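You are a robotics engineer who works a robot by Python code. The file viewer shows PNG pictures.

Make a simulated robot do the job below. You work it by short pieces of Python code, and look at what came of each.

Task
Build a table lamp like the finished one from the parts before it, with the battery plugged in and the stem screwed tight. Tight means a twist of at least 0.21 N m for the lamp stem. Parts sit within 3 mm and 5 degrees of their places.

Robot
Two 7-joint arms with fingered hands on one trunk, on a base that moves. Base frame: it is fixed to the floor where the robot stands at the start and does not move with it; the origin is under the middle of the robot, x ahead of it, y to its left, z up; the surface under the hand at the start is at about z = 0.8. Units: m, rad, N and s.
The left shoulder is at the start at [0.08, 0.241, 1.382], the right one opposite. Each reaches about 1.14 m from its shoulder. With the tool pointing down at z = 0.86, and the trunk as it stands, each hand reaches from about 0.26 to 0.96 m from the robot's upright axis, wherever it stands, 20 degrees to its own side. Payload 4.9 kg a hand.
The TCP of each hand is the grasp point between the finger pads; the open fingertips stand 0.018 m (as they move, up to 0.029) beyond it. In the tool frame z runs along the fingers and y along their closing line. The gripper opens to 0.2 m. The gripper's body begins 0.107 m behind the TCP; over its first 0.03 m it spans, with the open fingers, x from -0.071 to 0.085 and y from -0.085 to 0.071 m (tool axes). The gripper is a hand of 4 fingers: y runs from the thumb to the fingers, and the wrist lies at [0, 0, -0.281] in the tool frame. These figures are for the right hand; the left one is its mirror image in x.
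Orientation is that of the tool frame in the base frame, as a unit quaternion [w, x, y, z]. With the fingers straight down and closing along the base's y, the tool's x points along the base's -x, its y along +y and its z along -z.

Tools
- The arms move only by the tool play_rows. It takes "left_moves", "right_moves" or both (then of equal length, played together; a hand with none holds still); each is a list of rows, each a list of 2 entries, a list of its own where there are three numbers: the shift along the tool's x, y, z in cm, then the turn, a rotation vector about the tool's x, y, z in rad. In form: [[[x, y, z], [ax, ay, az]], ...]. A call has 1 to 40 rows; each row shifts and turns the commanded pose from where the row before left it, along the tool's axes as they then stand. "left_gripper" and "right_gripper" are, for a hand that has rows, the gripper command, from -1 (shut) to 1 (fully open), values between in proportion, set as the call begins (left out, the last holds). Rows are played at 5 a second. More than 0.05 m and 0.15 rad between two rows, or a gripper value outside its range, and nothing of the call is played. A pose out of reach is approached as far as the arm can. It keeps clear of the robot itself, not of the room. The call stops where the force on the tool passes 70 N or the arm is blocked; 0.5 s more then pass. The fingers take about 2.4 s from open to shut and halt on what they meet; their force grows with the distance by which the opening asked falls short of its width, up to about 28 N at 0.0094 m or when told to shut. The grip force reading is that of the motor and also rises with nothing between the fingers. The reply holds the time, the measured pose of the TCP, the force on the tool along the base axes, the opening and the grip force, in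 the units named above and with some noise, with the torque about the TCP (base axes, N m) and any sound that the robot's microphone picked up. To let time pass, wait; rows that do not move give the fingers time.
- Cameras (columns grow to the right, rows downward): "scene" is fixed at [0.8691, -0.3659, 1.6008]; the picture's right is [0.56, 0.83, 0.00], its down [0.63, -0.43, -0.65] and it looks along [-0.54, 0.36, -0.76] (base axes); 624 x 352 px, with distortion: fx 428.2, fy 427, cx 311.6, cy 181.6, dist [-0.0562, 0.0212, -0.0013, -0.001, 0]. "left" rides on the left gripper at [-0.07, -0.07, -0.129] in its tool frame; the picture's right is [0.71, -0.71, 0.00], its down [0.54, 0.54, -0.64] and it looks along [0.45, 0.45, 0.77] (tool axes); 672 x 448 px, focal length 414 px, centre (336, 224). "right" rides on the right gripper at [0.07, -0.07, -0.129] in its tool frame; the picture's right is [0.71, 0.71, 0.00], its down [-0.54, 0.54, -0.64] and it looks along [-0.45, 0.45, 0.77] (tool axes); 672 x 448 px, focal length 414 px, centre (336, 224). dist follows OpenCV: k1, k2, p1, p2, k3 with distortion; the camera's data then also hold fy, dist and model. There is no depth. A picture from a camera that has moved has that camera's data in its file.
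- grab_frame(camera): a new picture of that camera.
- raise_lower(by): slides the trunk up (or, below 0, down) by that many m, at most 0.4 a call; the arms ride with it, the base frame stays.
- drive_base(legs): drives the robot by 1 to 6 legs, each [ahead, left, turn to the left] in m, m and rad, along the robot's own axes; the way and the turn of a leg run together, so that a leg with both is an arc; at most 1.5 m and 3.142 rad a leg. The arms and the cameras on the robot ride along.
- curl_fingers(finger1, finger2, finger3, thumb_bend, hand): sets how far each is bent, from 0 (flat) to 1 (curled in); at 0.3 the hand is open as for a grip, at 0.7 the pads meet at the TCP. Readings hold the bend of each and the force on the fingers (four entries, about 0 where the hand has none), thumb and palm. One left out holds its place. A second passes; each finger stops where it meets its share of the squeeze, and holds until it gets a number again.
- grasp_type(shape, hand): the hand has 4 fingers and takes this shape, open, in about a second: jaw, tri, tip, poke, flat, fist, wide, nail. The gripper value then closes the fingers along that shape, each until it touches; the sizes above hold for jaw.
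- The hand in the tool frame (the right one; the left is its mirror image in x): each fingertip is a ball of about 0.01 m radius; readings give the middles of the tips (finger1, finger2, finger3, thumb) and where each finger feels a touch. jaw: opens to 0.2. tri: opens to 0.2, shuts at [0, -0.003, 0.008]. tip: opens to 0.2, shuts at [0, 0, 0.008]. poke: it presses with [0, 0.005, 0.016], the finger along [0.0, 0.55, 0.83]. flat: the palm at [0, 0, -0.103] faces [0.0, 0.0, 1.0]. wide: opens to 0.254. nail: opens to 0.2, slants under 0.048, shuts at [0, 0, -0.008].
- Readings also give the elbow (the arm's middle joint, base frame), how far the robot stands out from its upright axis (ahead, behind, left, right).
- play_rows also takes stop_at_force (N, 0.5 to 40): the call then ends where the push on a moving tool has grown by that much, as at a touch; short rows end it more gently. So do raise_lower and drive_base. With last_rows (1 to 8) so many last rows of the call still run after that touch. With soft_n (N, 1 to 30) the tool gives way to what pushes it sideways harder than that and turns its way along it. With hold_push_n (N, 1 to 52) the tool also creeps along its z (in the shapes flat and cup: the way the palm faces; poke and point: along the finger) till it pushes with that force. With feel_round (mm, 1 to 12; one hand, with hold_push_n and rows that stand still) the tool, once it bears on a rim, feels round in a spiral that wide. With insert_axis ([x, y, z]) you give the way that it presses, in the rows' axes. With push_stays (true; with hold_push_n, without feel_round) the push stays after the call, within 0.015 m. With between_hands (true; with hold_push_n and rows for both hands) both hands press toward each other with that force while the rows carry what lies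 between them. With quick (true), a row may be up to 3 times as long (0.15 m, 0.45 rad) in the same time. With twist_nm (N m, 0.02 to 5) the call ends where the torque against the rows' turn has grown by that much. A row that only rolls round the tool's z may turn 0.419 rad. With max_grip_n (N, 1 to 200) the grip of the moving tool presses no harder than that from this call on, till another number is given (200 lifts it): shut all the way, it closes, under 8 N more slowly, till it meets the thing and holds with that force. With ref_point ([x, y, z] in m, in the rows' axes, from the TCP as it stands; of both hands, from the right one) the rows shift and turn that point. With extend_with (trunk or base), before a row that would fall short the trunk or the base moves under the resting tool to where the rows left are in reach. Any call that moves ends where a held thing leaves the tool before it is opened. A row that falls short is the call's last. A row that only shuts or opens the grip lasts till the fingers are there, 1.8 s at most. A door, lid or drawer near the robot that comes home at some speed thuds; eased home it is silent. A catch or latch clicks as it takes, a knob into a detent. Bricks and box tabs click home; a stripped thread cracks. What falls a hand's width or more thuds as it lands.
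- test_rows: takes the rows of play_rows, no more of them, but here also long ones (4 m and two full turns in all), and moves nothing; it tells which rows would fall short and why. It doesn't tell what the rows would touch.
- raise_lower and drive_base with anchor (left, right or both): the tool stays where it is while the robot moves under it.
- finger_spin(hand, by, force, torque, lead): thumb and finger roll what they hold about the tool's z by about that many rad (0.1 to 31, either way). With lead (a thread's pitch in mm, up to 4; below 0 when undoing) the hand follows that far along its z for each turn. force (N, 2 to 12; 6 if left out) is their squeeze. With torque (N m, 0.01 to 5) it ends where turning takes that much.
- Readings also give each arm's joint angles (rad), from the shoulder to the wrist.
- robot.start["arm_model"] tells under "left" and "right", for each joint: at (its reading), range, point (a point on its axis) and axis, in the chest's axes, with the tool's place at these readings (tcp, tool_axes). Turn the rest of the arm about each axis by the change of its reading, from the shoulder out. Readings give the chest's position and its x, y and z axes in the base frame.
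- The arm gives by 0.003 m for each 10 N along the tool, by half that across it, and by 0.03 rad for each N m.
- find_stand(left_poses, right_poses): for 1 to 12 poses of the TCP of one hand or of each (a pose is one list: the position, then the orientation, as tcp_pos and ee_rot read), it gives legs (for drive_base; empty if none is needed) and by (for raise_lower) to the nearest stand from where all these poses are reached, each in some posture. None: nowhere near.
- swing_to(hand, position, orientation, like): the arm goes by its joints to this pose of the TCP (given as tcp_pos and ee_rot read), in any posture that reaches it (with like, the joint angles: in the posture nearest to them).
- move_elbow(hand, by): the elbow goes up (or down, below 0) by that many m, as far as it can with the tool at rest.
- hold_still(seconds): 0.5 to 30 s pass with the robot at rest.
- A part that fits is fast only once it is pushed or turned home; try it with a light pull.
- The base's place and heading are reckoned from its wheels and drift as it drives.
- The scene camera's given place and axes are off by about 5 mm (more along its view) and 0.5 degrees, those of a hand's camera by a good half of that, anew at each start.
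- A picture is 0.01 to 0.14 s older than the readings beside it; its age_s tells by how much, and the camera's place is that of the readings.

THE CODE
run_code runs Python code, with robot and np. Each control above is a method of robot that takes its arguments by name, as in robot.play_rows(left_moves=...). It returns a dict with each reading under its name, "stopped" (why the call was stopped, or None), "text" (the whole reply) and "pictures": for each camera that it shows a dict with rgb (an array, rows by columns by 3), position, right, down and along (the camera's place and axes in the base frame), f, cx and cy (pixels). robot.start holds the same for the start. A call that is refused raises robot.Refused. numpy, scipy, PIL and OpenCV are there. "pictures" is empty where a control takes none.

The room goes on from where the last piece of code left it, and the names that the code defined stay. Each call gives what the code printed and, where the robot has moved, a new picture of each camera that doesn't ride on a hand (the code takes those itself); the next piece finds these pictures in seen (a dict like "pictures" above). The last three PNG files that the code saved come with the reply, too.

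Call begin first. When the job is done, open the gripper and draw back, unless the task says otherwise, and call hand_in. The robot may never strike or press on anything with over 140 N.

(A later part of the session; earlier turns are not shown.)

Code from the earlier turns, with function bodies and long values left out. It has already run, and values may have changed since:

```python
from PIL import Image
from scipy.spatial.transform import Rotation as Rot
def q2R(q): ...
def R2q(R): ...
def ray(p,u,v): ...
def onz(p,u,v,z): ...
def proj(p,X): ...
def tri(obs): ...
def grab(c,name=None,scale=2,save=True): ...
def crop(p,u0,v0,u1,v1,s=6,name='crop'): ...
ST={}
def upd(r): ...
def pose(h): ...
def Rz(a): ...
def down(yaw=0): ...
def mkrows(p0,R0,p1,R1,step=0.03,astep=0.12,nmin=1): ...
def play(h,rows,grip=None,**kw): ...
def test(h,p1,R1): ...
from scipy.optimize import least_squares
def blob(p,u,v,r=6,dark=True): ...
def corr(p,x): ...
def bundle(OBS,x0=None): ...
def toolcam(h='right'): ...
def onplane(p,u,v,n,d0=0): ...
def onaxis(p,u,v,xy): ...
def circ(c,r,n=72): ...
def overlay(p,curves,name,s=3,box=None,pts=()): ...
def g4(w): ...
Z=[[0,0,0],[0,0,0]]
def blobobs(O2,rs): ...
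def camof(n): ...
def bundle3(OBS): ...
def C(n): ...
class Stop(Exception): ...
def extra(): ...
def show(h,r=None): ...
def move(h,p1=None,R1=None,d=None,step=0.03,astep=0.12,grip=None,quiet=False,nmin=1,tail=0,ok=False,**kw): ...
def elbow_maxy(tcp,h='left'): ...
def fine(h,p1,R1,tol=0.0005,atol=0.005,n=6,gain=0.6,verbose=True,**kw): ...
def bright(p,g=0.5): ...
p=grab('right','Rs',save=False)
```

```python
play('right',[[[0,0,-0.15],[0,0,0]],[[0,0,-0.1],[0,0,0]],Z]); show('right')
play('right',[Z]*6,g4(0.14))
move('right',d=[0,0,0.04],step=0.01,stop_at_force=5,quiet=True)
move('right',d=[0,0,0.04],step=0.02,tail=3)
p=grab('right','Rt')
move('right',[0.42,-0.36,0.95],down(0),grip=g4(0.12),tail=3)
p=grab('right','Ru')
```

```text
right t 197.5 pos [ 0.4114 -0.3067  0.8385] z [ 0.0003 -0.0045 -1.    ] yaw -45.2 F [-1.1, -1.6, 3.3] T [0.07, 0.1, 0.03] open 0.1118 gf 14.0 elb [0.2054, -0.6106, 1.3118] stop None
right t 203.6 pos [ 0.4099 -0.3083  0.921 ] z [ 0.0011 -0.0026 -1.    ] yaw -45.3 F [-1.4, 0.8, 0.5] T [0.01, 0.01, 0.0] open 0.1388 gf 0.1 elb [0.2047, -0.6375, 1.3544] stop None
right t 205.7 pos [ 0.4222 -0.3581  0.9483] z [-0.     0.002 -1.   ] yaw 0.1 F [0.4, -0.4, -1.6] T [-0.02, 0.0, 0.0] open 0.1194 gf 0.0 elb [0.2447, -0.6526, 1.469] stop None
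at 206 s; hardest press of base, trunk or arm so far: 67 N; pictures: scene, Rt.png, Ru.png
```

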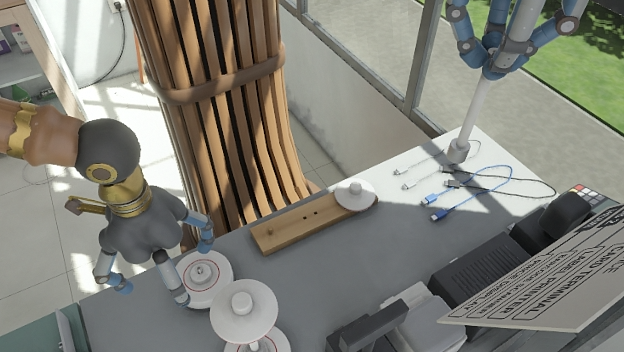

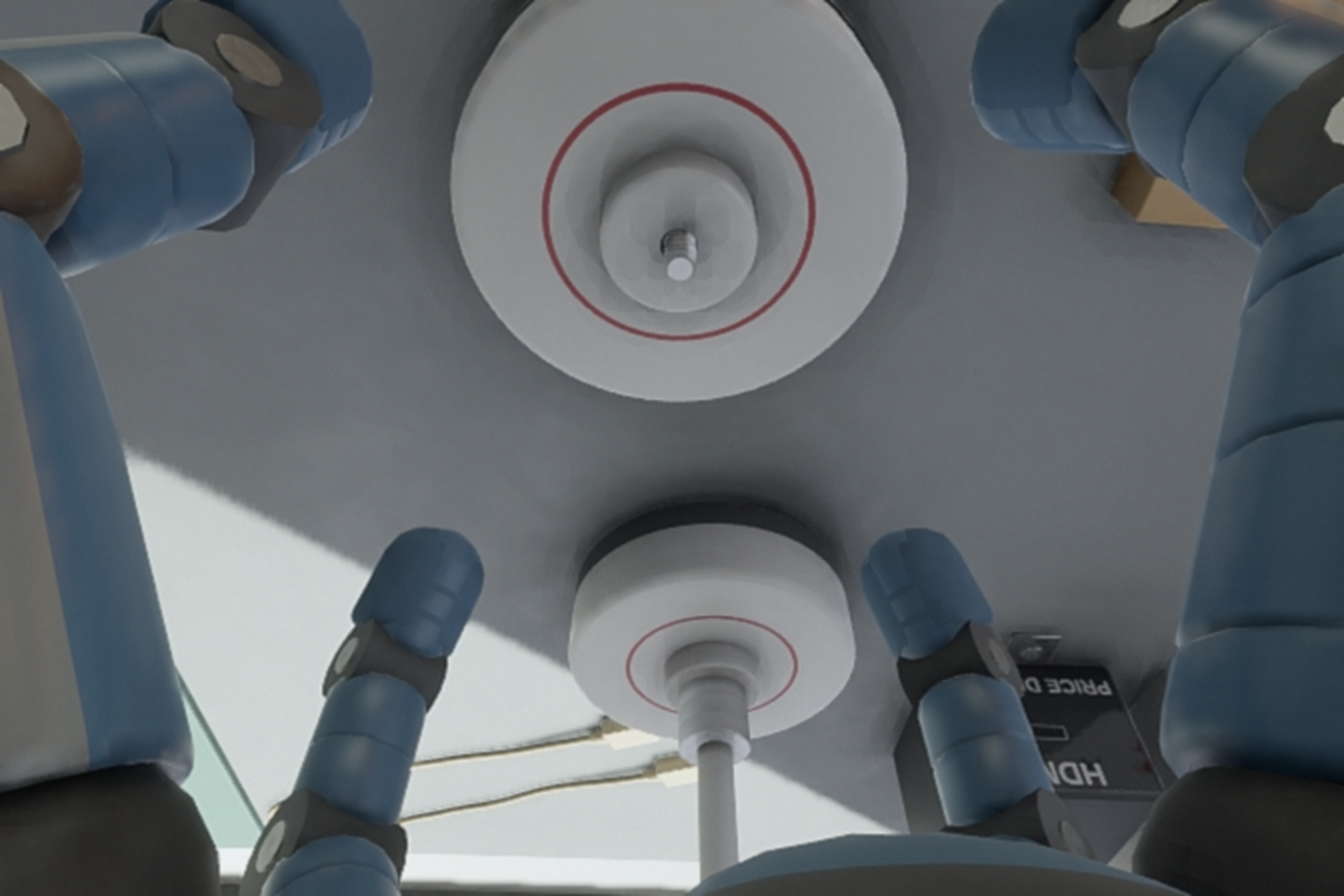

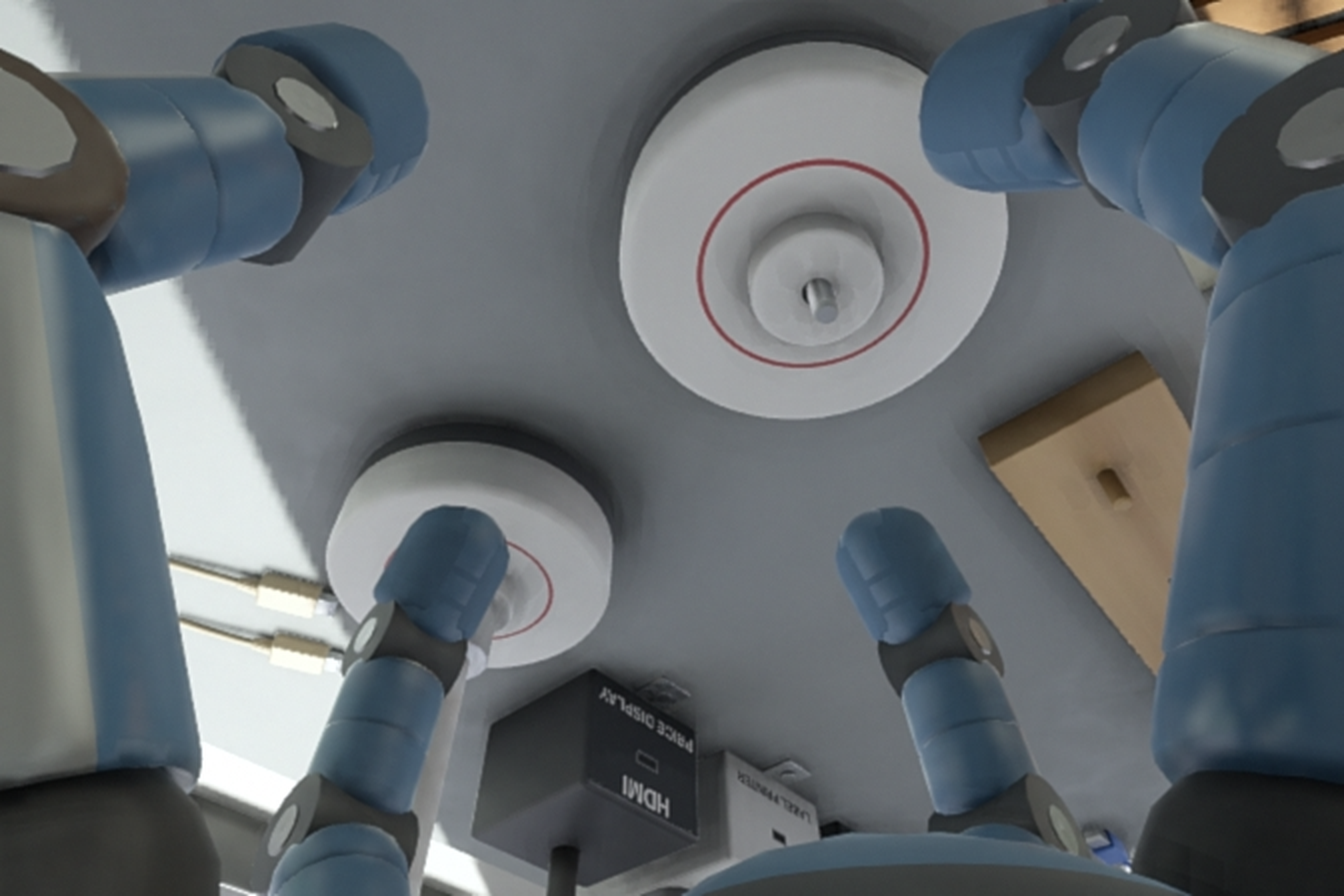

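```python
def redpts(p,c0,r0,tol=0.006):
    a=p['rgb'].astype(float); red=a[...,0]-(a[...,1]+a[...,2])/2
    vv,uu=np.nonzero((red>14)&(a[...,0]>1.25*a[...,1])&(a[...,1]<1.15*a[...,2]))
    if len(uu)==0: return np.zeros((0,3)),np.zeros((0,3))
    OD=[ray(p,u+.5,v+.5) for u,v in zip(uu,vv)]
    O=np.array([o for o,d in OD]);D=np.array([d for o,d in OD])
    X=O+D*((c0[2]-O[:,2])/D[:,2])[:,None]
    m=np.abs(np.linalg.norm(X[:,:2]-c0[:2],axis=1)-r0)<tol
    return O[m],D[m]
def fitring(cams,c0,r0,fixr=False,tol=0.006,fixz=False):
    c0=np.array(c0,float)
    for it in range(2):
        od=[redpts(p,c0,r0,tol if it==0 else 0.003) for p in cams]
        O=np.concatenate([a for a,b in od]);D=np.concatenate([b for a,b in od])
        def res(x):
            z=c0[2] if fixz else x[2]
            X=O+D*((z-O[:,2])/D[:,2])[:,None]
            return (np.linalg.norm(X[:,:2]-x[:2],axis=1)-(r0 if fixr else x[3]))*1000
        s=least_squares(res,[*c0,r0],loss='soft_l1',x_scale=1e-3); c0=np.array([s.x[0],s.x[1],c0[2] if fixz else s.x[2]]); r0=r0 if fixr else s.x[3]
    return c0,round(r0,4),[len(a) for a,b in od],round(np.sqrt((s.fun**2).mean()),2)
print('loose',fitring([C(n) for n in ['R0','R1','Tm90','La','Rl']],[0.561,-0.0605,0.828],0.035))
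print('model',fitring([C(n) for n in ['R0','R1','Tm90','Lb','Rt','Ru']],[0.61,-0.29,0.843],0.035))
print('mine',fitring([C(n) for n in ['Rt','Ru']],[0.412,-0.307,0.843],0.035))
for n,c0 in [('Rl',[0.561,-0.0605,0.828]),('Rt',[0.412,-0.307,0.843]),('Ru',[0.412,-0.307,0.843]),('R0',[0.61,-0.29,0.843]),('Rt',[0.61,-0.29,0.843])]:
    print(n,fitring([C(n)],c0,0.035,fixr=True))
print(onz(C('Rt'),680/2,268/2,0.8687),onz(C('Ru'),826/2,312/2,0.8687))
```

```text
loose (array([ 0.5607, -0.0622,  0.8288]), np.float64(0.0345), [0, 0, 21, 259, 1664], np.float64(0.72))
model (array([ 0.6109, -0.2927,  0.8414]), np.float64(0.0343), [100, 0, 0, 116, 3, 20], np.float64(1.02))
mine (array([ 0.413 , -0.3081,  0.8437]), np.float64(0.0349), [1289, 824], np.float64(0.52))
Rl (array([ 0.5621, -0.0623,  0.8265]), 0.035, [1664], np.float64(0.5))
Rt (array([ 0.4134, -0.308 ,  0.8434]), 0.035, [1289], np.float64(0.49))
Ru (array([ 0.4128, -0.3079,  0.8431]), 0.035, [824], np.float64(0.46))
R0 (array([ 0.6125, -0.2921,  0.8425]), 0.035, [100], np.float64(0.3))
Rt (array([ 0.3271, -0.3425,  1.048 ]), 0.035, [1292], np.float64(0.0))
[ 0.4123 -0.3077  0.8687] [ 0.4116 -0.3085  0.8687]
at 206 s; hardest press of base, trunk or arm so far: 67 N; pictures: none, as the robot has not moved
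```

```python
def Rx(a): return Rot.from_euler('x',a,degrees=True).as_matrix()
RP=Rx(45)@down(-45)
B=np.array([0.4124,-0.3075])
hover=np.array([B[0],B[1]-0.11,0.90])
test('right',hover,RP)
move('right',[0.41,-0.42,0.95],down(-45),grip=-1,quiet=True,max_grip_n=20)
move('right',hover,RP,astep=0.08,tail=2); print(ST['right_joint angles'],ST['right_fingertips'],ST['stands out'])
grab('right','Rv')
a=np.array([0.64,0.05,1.34]);b=np.array([0.56,-0.12,1.27]);c_=np.array([*B,1.10])
print([round(elbow_maxy(a+(b-a)*t),3) for t in np.linspace(0,1,5)],[round(elbow_maxy(b+(c_-b)*t),3) for t in np.linspace(0,1,5)])
```

```text
every row is in reach
right fingertips at the last pose, as now bent (base frame): [[0.363, -0.378, 0.929], [0.462, -0.378, 0.929], [0.461, -0.448, 0.86], [0.363, -0.448, 0.86]]
right t 210.6 pos [ 0.4126 -0.4158  0.8997] z [ 0.0009  0.701  -0.7132] yaw -35.4 F [0.9, 1.3, 0.3] T [-0.02, -0.01, 0.01] open 0.0002 gf 20.0 elb [0.0617, -0.6397, 1.3296] stop None
[1.7, 1.15, -2.176, 1.614, 1.946, -1.077, -1.061] [[0.0122, 0.0006, 0.0091], [-0.0006, 0.0091, 0.0076], [-0.0104, 0.0011, 0.0097], [0.0007, -0.0066, 0.0078]] [0.714, 0.3, 0.508, 0.724]
[np.float64(0.433), np.float64(0.403), np.float64(0.37), np.float64(0.333), np.float64(0.294)] [np.float64(0.294), np.float64(0.248), np.float64(0.2), np.float64(0.151), np.float64(0.103)]
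at 211 s; hardest press of base, trunk or arm so far: 67 N; pictures: scene, Rv.png
```

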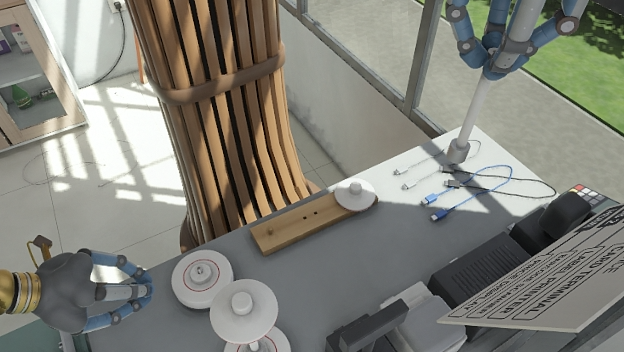

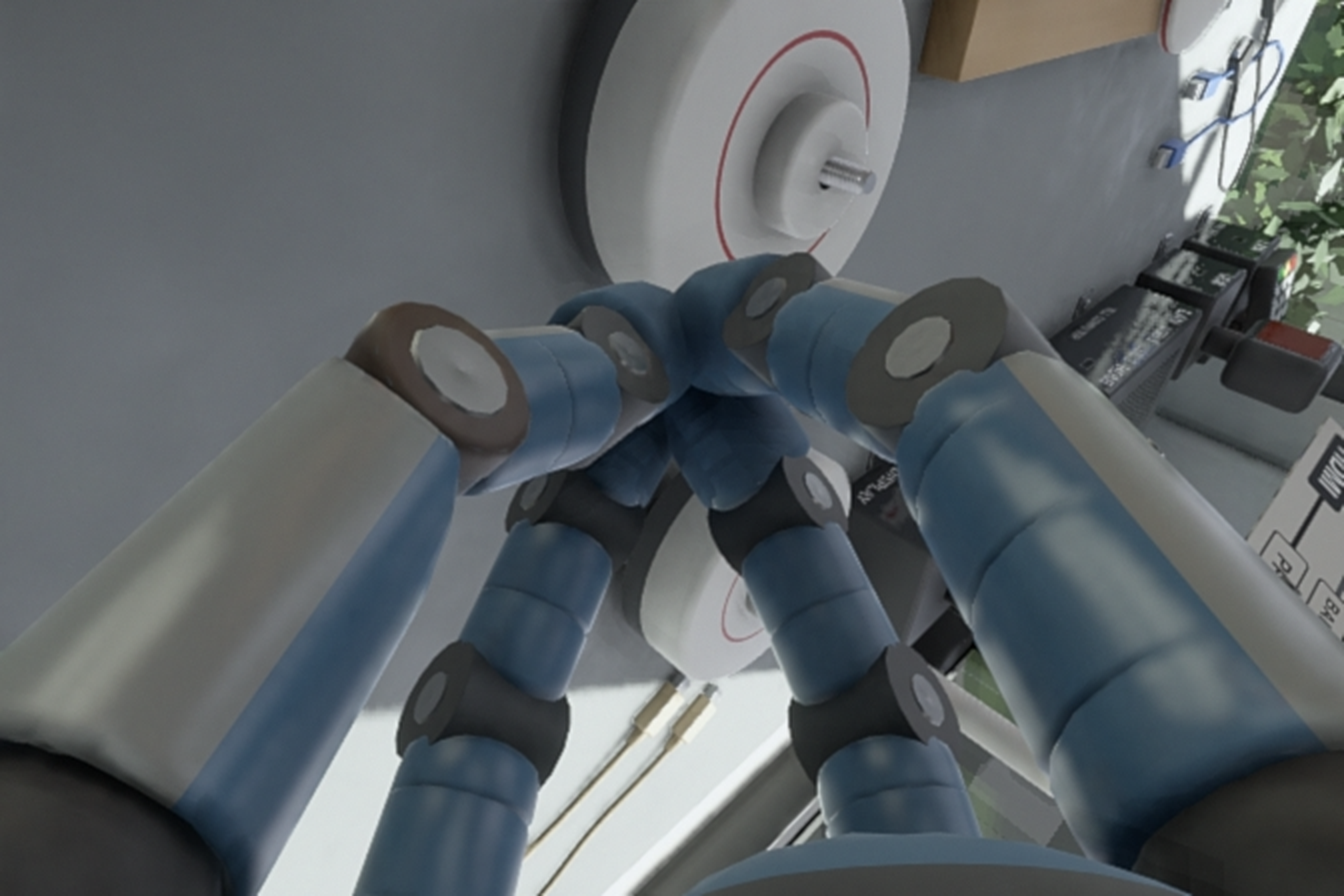

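```python
move('left',b,down(-210),step=0.025,quiet=True)
move('left',[*B,1.09],down(-180),step=0.025,tail=2); print(ST['left_joint angles'])
def roll(h,ang,step=0.3,dz=0.0,tail=0,**kw):
    n=max(1,int(np.ceil(abs(ang)/step)))
    return play(h,[[[0,0,dz*100/n],[0,0,ang/n]]]*n+[Z]*tail,**kw)
for i in range(3):
    j7=ST['left_joint angles'][6]
    if j7>2.3: break
    roll('left',-min(1.0,2.6-j7),tail=2); show('left'); print(ST['left_joint angles'])
grab('left','Li'); grab('right','Rw')
```

```text
left t 216.0 pos [ 0.4129 -0.3088  1.0899] z [-0.    -0.002 -1.   ] yaw 179.7 F [-0.4, -0.2, -0.5] T [0.01, 0.01, 0.01] open 0.0138 gf 17.5 elb [0.4967, 0.0717, 1.5202] stop None
[-0.293, 1.571, -1.936, 1.611, 1.55, -1.203, 0.335]
left t 217.6 pos [ 0.4115 -0.308   1.0906] z [ 0.0008  0.0027 -1.    ] yaw -122.9 F [-0.2, 0.3, -0.1] T [-0.02, 0.0, -0.03] open 0.0138 gf 18.3 elb [0.4963, 0.075, 1.5265] stop None
[-0.295, 1.588, -1.944, 1.618, 1.567, -1.196, 1.34]
left t 219.3 pos [ 0.4108 -0.3096  1.092 ] z [-0.0028 -0.0006 -1.    ] yaw -65.8 F [-0.8, -0.2, -0.8] T [-0.04, -0.02, -0.02] open 0.0143 gf 18.5 elb [0.4982, 0.0748, 1.5175] stop None
[-0.288, 1.571, -1.923, 1.62, 1.55, -1.215, 2.339]
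at 219 s; hardest press of base, trunk or arm so far: 67 N; pictures: scene, Li.png, Rw.png
```

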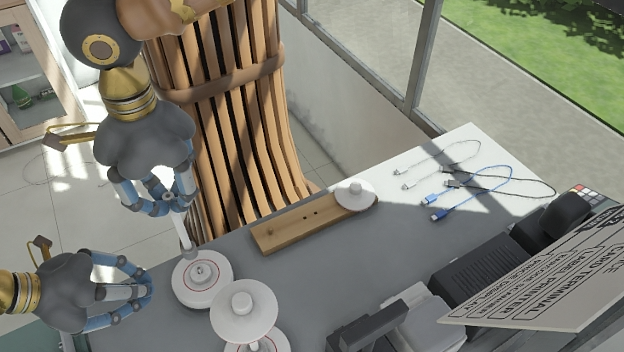

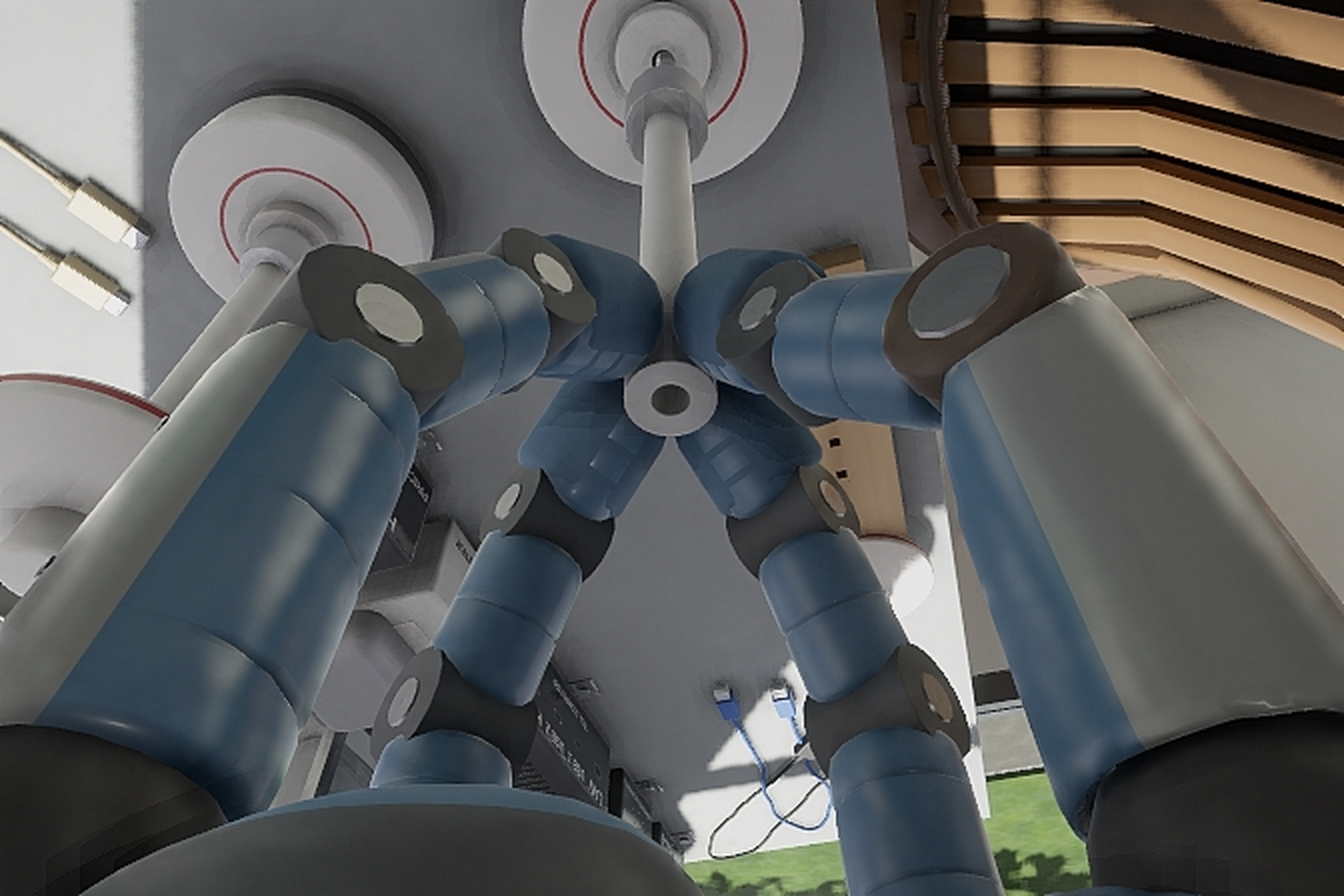

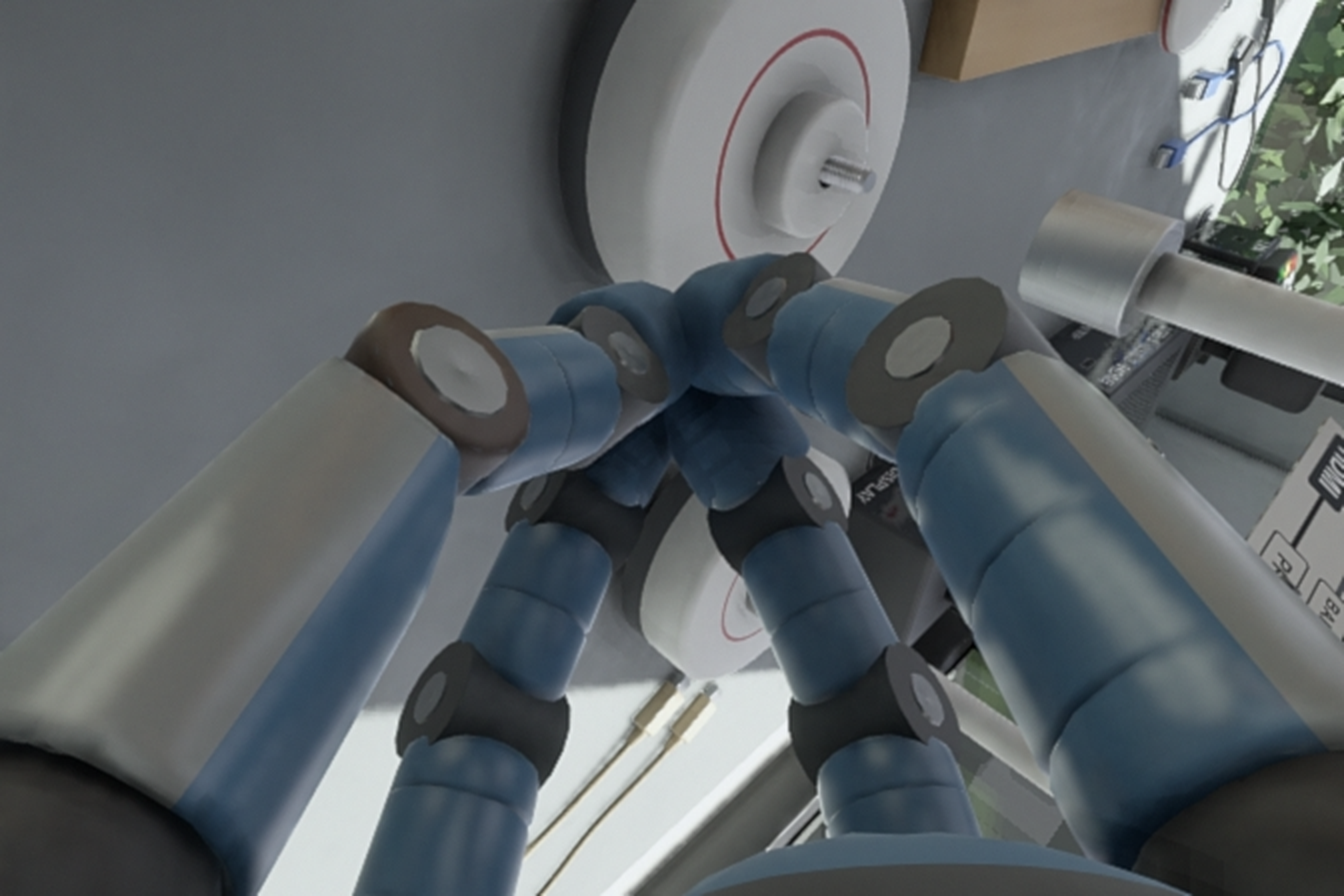

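```python
move('left',[*B,1.046],down(-60),step=0.008,stop_at_force=4,tail=3)
VW=[]
def views(tag):
    a=grab('right','Rx'+tag,save=False); l=grab('left','Lx'+tag,save=False); VW.append((tag,pose('left')))
    A=Image.fromarray(a['rgb']).crop((370,30,570,190)).resize((600,480),Image.BICUBIC)
    L=Image.fromarray(l['rgb']).crop((283,0,383,80)).resize((600,480),Image.BICUBIC)
    return np.concatenate([np.array(A),np.array(L)],1)
ims=[views('0')]
for k in (1,2):
    roll('left',np.pi/2,tail=3); show('left'); ims.append(views(str(k)))
Image.fromarray(np.concatenate(ims,0)).save('c1.png')
```

```text
left t 221.9 pos [ 0.4141 -0.306   1.0448] z [ 0.0079 -0.0023 -1.    ] yaw -59.9 F [0.4, -0.6, -0.4] T [0.0, -0.03, -0.01] open 0.0143 gf 18.0 elb [0.4949, 0.0671, 1.4965] stop None
left t 223.8 pos [ 0.4124 -0.3054  1.0452] z [ 0.0033  0.003  -1.    ] yaw -149.6 F [-0.2, -0.4, -0.3] T [-0.02, 0.02, 0.0] open 0.0143 gf 17.4 elb [0.4919, 0.0632, 1.5012] stop None
left t 226.1 pos [ 0.4126 -0.3056  1.0447] z [ 0.0055  0.0015 -1.    ] yaw 120.4 F [0.0, -0.2, -0.8] T [0.0, 0.01, 0.02] open 0.0134 gf 17.6 elb [0.4923, 0.0608, 1.5078] stop None
at 226 s; hardest press of base, trunk or arm so far: 67 N; pictures: scene, c1.png
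```

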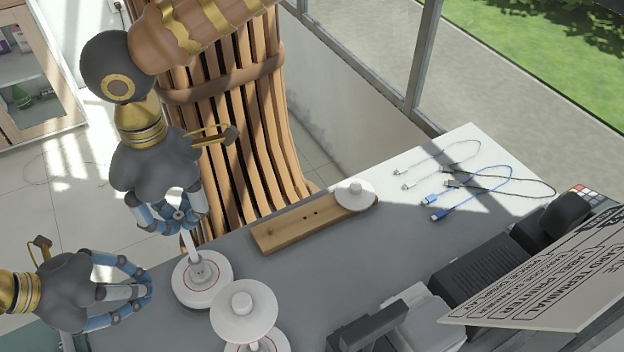

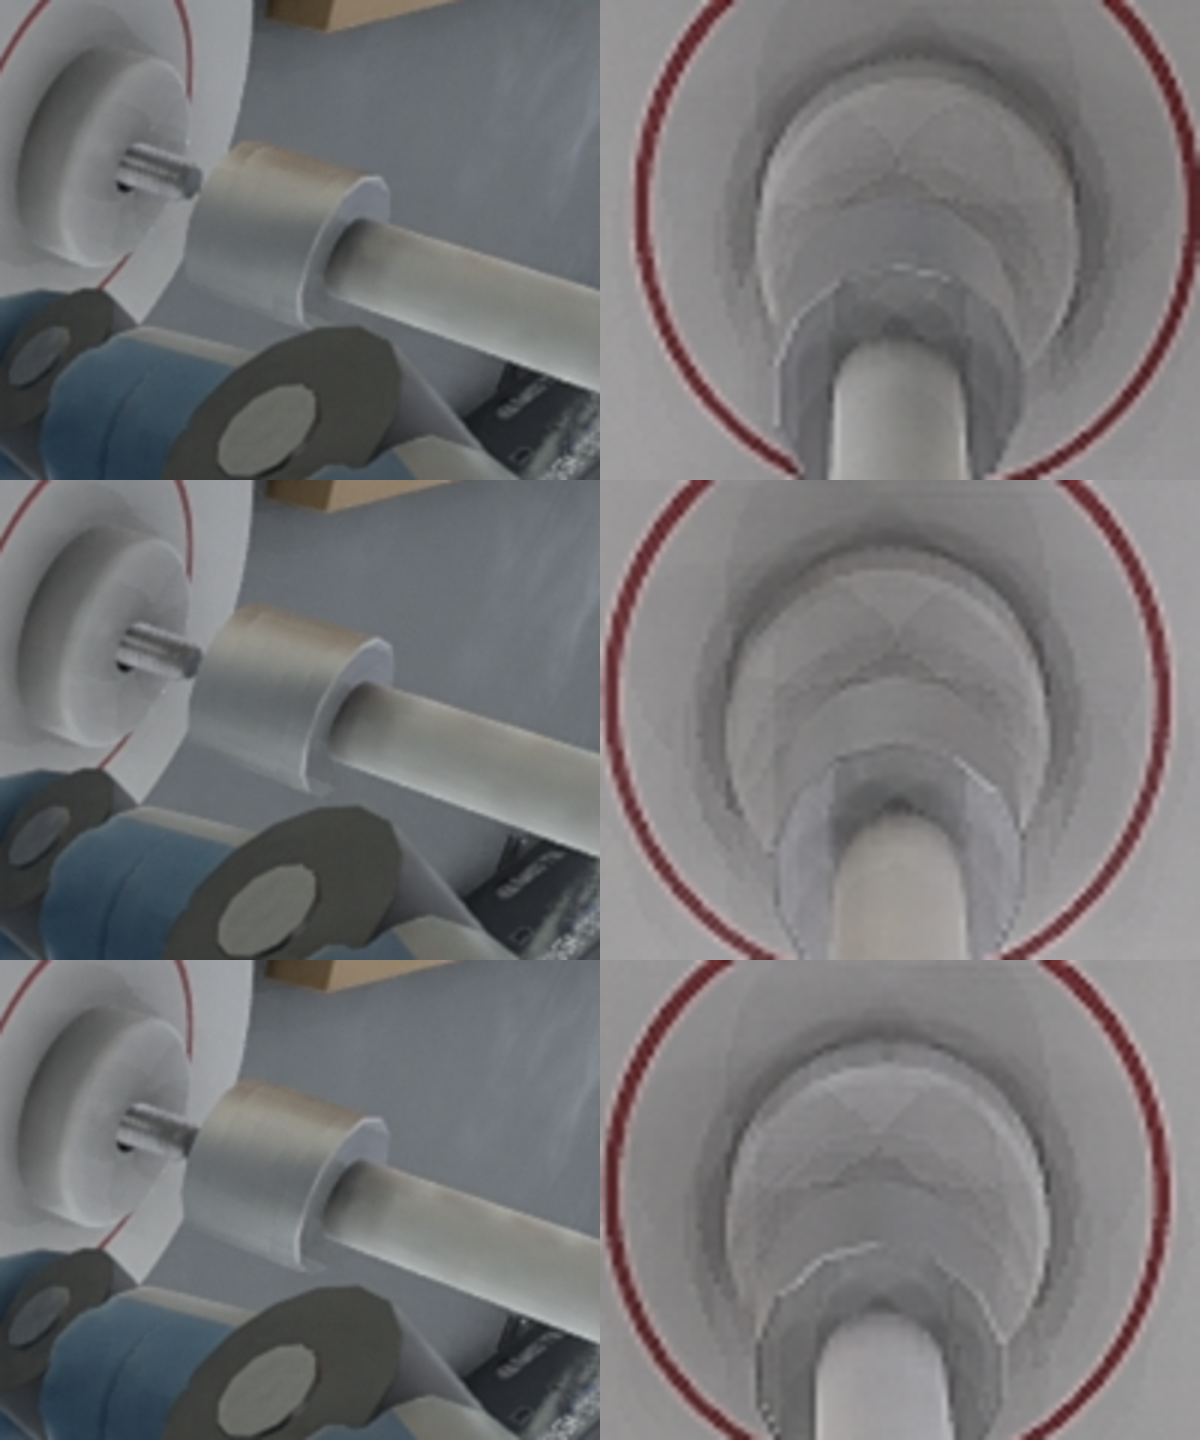

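```python
roll('left',-np.pi,tail=3); show('left'); print(ST['left_joint angles'])
def check(tag):
    a=grab('right','Rx'+tag,save=False); l=grab('left','Lx'+tag,save=False)
    ca,cl=C('Rx'+tag),C('Lx'+tag); z=pose('left')[0][2]-0.168
    rl=fitring([cl],[0.413,-0.308,0.8432],0.035,fixr=True,fixz=True)[0]-[0.0006,-0.0004,0]
    sr=onz(ca,435,90.7,0.8687); print('stud by L',rl,'by R',sr)
    overlay(cl,[circ([*rl[:2],z],.0145),circ([*rl[:2],z+.024],.0145),circ([*rl[:2],z+.024],.007),circ([*rl[:2],z+.10],.007)],'c1',8,(283,0,383,110))
    overlay(ca,[circ([*sr[:2],z],.0145),circ([*sr[:2],z+.024],.0145),circ([*sr[:2],z+.024],.007),circ([*sr[:2],z+.05],.007),circ(sr,.003)],'c2',5,(370,30,600,190))
check('3')
```

```text
left t 229.2 pos [ 0.4144 -0.3062  1.0447] z [ 0.0017 -0.001  -1.    ] yaw -60.2 F [-0.3, 0.9, -0.8] T [0.02, -0.02, 0.0] open 0.0136 gf 17.7 elb [0.4938, 0.0711, 1.4954] stop None
[-0.3, 1.51, -1.969, 1.576, 1.496, -1.171, 2.428]
stud by L [ 0.4112 -0.3073  0.8432] by R [ 0.4112 -0.3073  0.8687]
at 229 s; hardest press of base, trunk or arm so far: 67 N; pictures: scene, c1.png, c2.png
```

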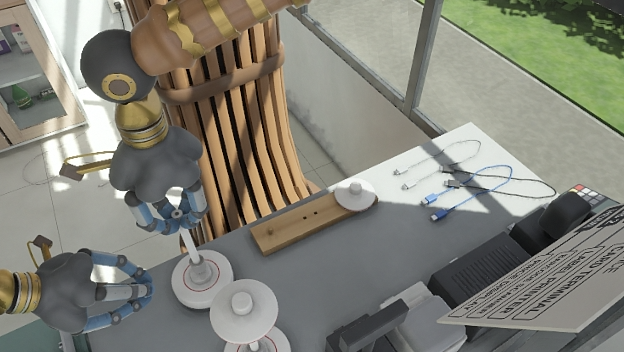

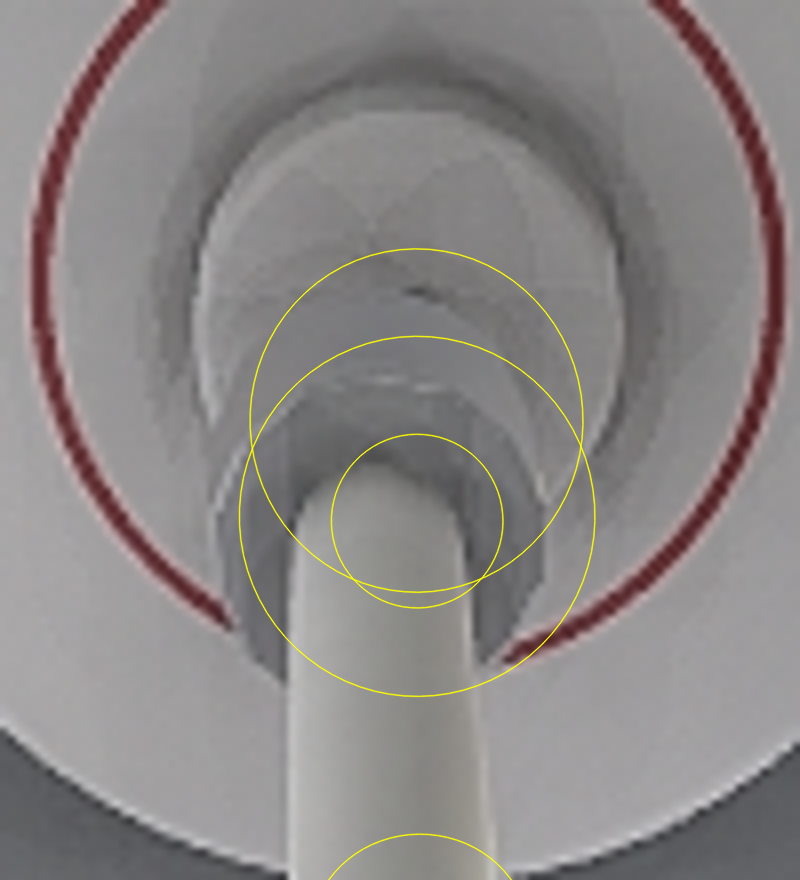

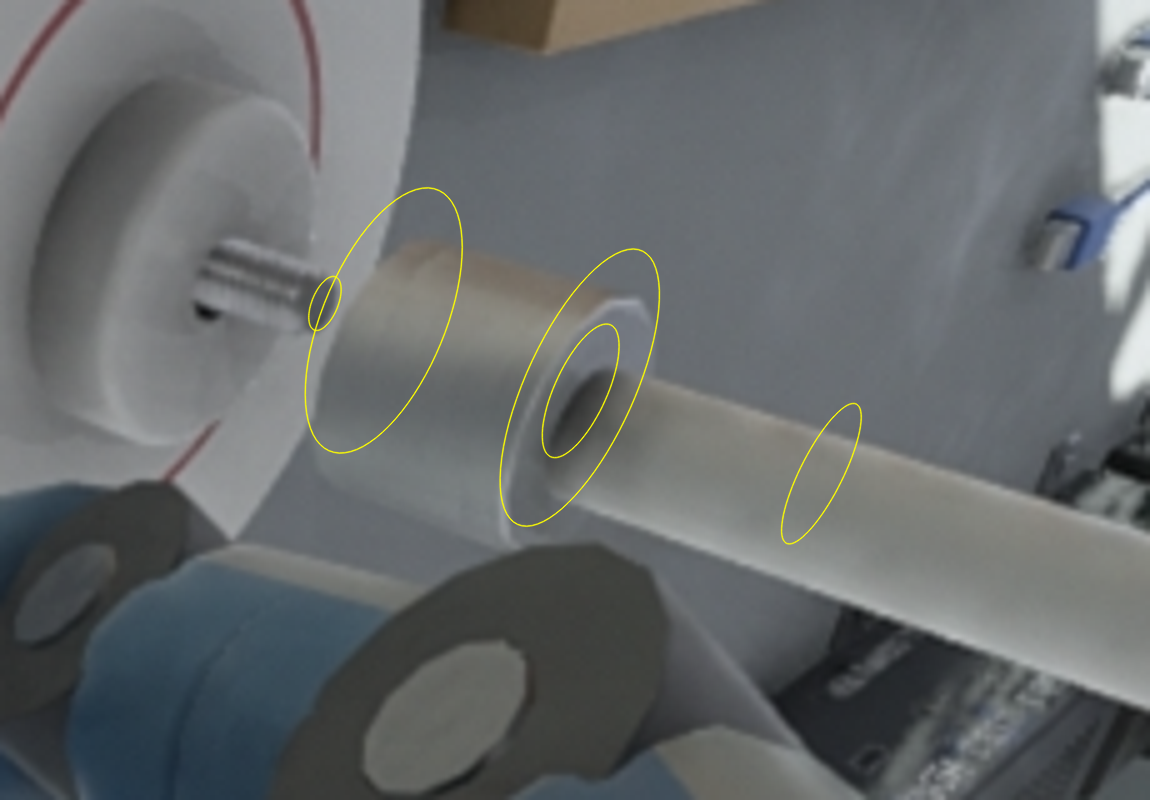

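```python
RS=down(-60)
fine('left',[0.4110,-0.3078,1.042],RS,tol=0.0007,atol=0.007,n=5)
check('4')
```

```text
err mm [-3.4 -1.6 -2.7] [ 0.001  0.002 -0.003]
   err mm [-1.8  0.1 -0.6] [0.    0.    0.003]
   err mm [ 0.1 -1.4 -1.4] [0.    0.    0.003]
   err mm [1. 0. 0.] [0.    0.    0.003]
   err mm [1.3 0.  0. ] [0.    0.    0.003]
left t 233.1 pos [ 0.4107 -0.3085  1.043 ] z [ 0.0045 -0.0003 -1.    ] yaw -60.0 F [-0.2, 0.3, -0.6] T [0.03, 0.02, 0.0] open 0.0132 gf 18.0 elb [0.496, 0.0657, 1.4919] stop None
stud by L [ 0.4115 -0.3074  0.8432] by R [ 0.4112 -0.3074  0.8687]
at 233 s; hardest press of base, trunk or arm so far: 67 N; pictures: scene, c1.png, c2.png
```

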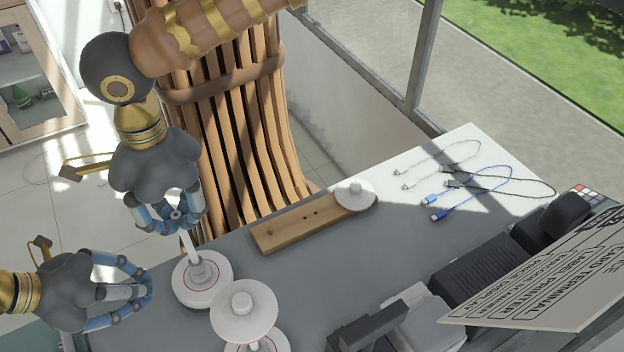

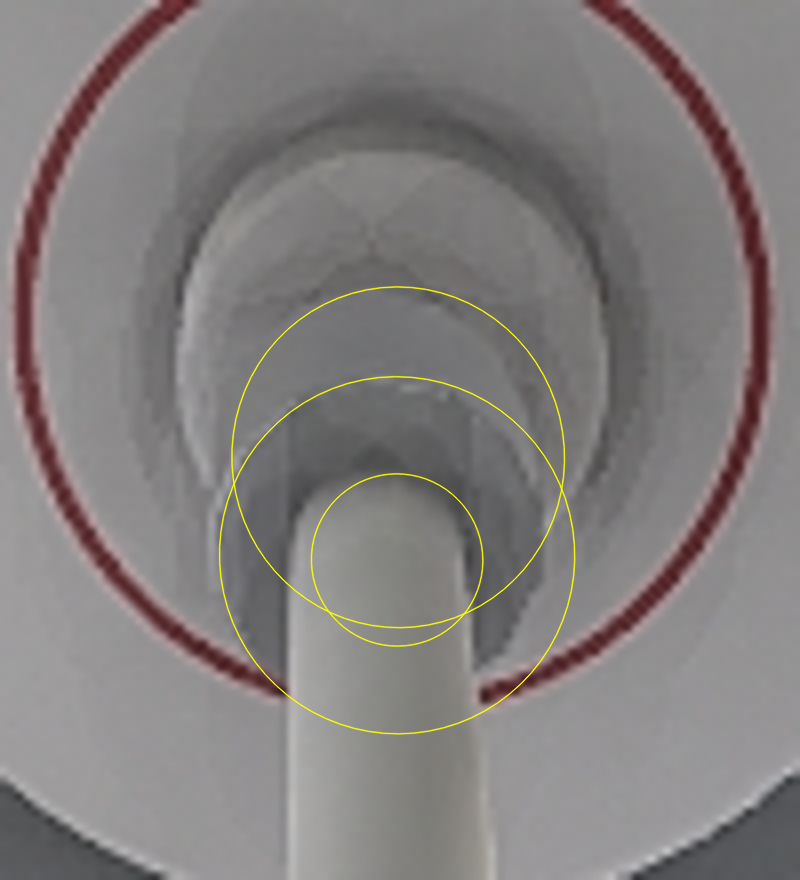

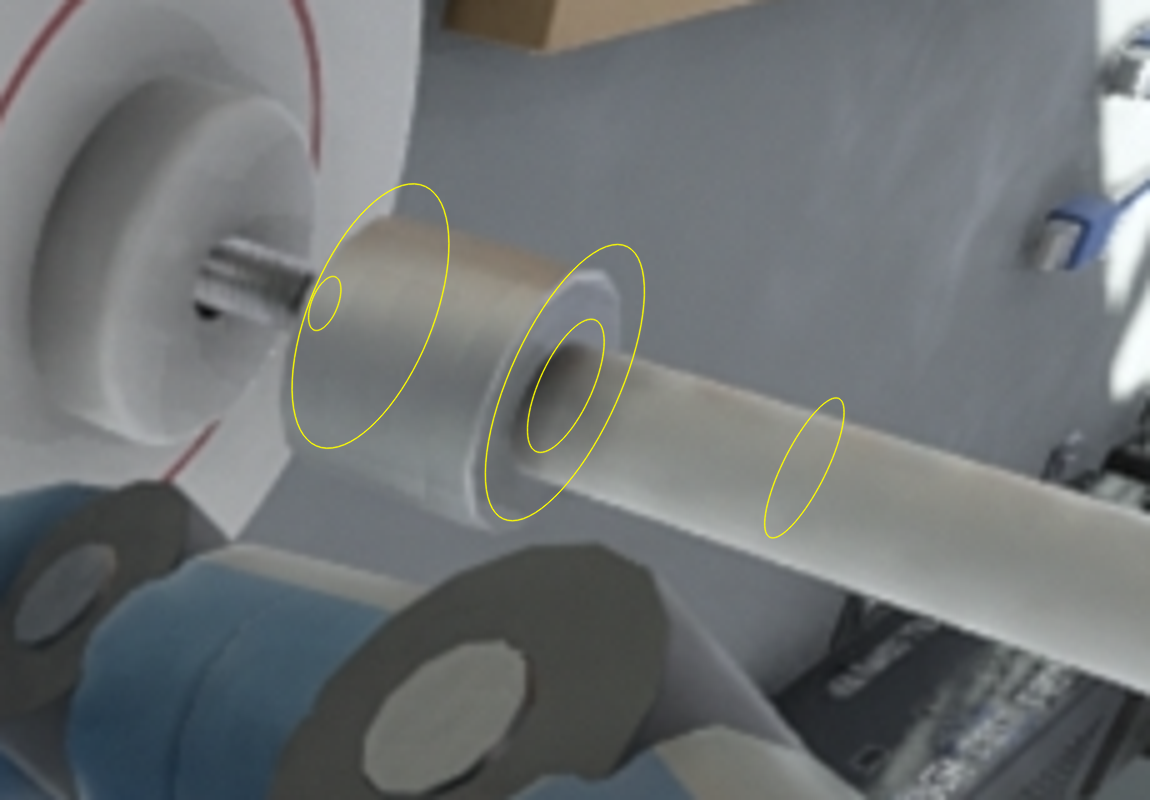

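```python
move('left',d=[-0.0012,0.0007,-0.002],tail=2)
r=play('left',[[[0,0,0.1],[0,0,0]]]*16,stop_at_force=3); show('left')
check('5')
```

```text
left t 233.9 pos [ 0.4099 -0.307   1.0413] z [ 0.0045 -0.0003 -1.    ] yaw -60.0 F [0.1, 0.0, 0.0] T [-0.01, 0.01, 0.04] open 0.0134 gf 18.0 elb [0.4946, 0.0658, 1.4892] stop None
left t 237.4 pos [ 0.4099 -0.3064  1.0285] z [ 0.0045 -0.0003 -1.    ] yaw -60.0 F [1.4, 1.5, 0.6] T [0.0, 0.0, 0.03] open 0.0136 gf 18.0 elb [0.4941, 0.0637, 1.4815] stop stopped in row 15 (left hand): the force on the tool changed by as much as was asked; the commanded pose now lies on the row's line, as far along as the tool got
   >> stopped in row 15 (left hand): the force on the tool changed by as much as was asked; the commanded pose now lies on the row's line, as far along as the tool got
stud by L [ 0.4107 -0.3071  0.8432] by R [ 0.4112 -0.3073  0.8687]
at 237 s; hardest press of base, trunk or arm so far: 67 N; pictures: scene, c1.png, c2.png
```

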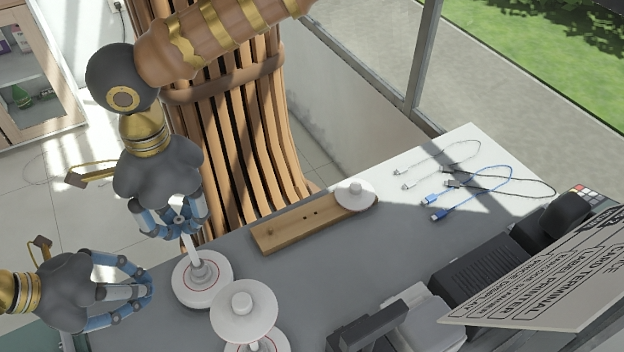

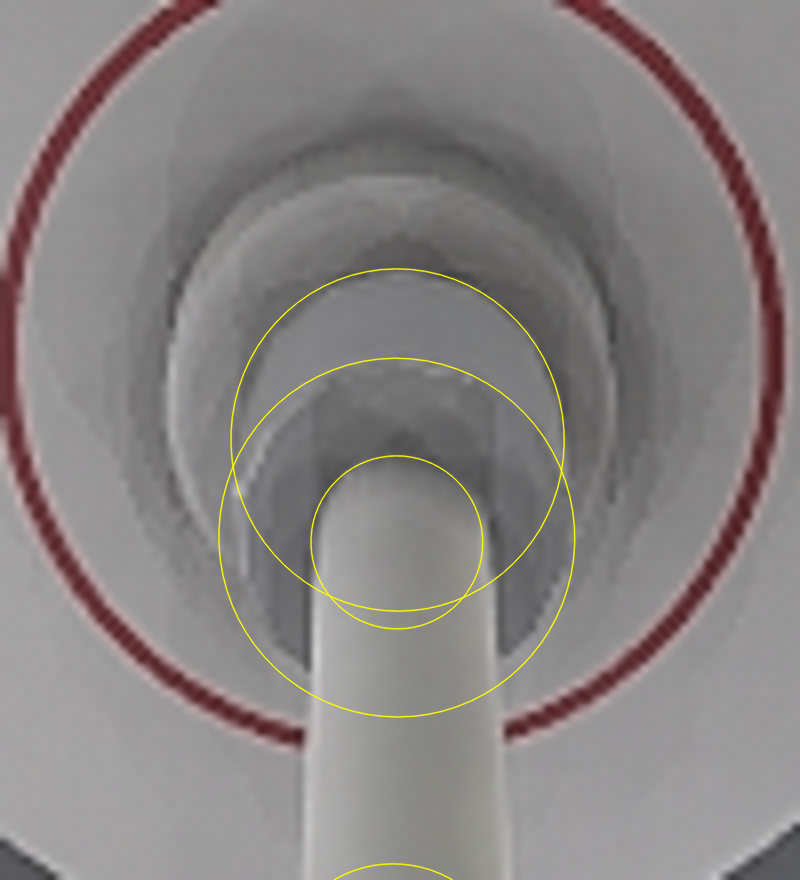

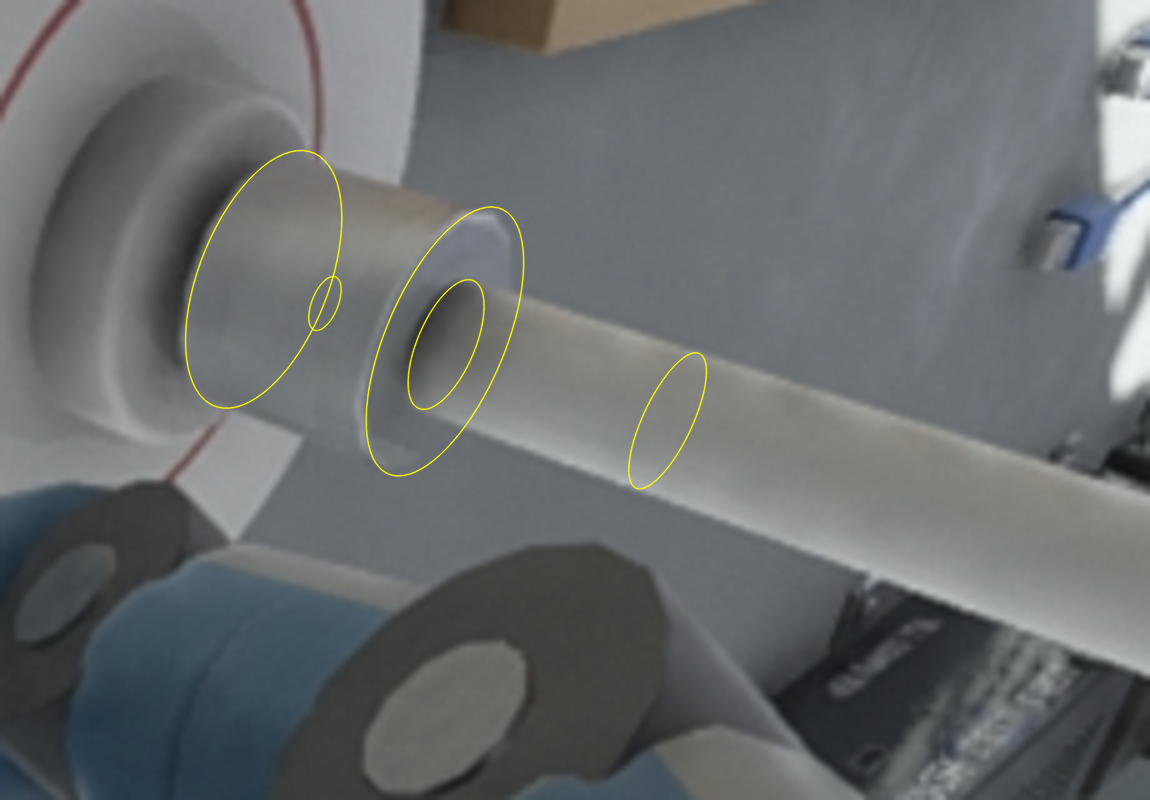

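```python
B=np.array([0.4112,-0.3073])
move('right',[B[0],B[1]-0.049,0.89],RP,step=0.01,stop_at_force=4,tail=1)
move('right',[B[0],B[1]-0.049,0.873],RP,step=0.005,stop_at_force=4,tail=1)
r=move('right',d=[0,0,-0.014],step=0.0015,stop_at_force=3,ok=True)
print(ST['right_finger forces'],ST.get('right_touch'))
grab('right','Ry'); s=grab('scene','S7',save=False); crop(s,90,150,270,330,5,'c1')
```

```text
right t 240.4 pos [ 0.4117 -0.3553  0.8909] z [ 0.005   0.706  -0.7082] yaw -35.1 F [0.5, 0.4, -0.5] T [0.03, 0.03, 0.02] open 0.0002 gf 20.1 elb [0.0665, -0.6308, 1.314] stop None
right t 241.6 pos [ 0.4117 -0.358   0.8722] z [-0.0043  0.7127 -0.7015] yaw -35.0 F [0.2, -1.1, -0.4] T [0.03, -0.01, -0.07] open 0.0002 gf 20.2 elb [0.0738, -0.6276, 1.3055] stop None
right t 243.6 pos [ 0.4093 -0.3582  0.8646] z [-0.0026  0.7102 -0.704 ] yaw -35.0 F [-0.3, 0.8, 1.1] T [0.04, 0.01, -0.02] open 0.0002 gf 20.0 elb [0.0734, -0.6212, 1.3009] stop stopped in row 8 (right hand): the force on the tool changed by as much as was asked; the commanded pose now lies on the row's line, as far along as the tool got
   >> stopped in row 8 (right hand): the force on the tool changed by as much as was asked; the commanded pose now lies on the row's line, as far along as the tool got
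[0.0, 0.0, 0.0, 0.1, 0.1, 0.1] [[0.0574, 0.0001, 0.0082], [0.0003, 0.0588, 0.008], [-0.0591, 0.0006, 0.0083], [-0.0004, -0.0588, 0.0081]]
at 244 s; hardest press of base, trunk or arm so far: 67 N; pictures: scene, Ry.png, c1.png
```

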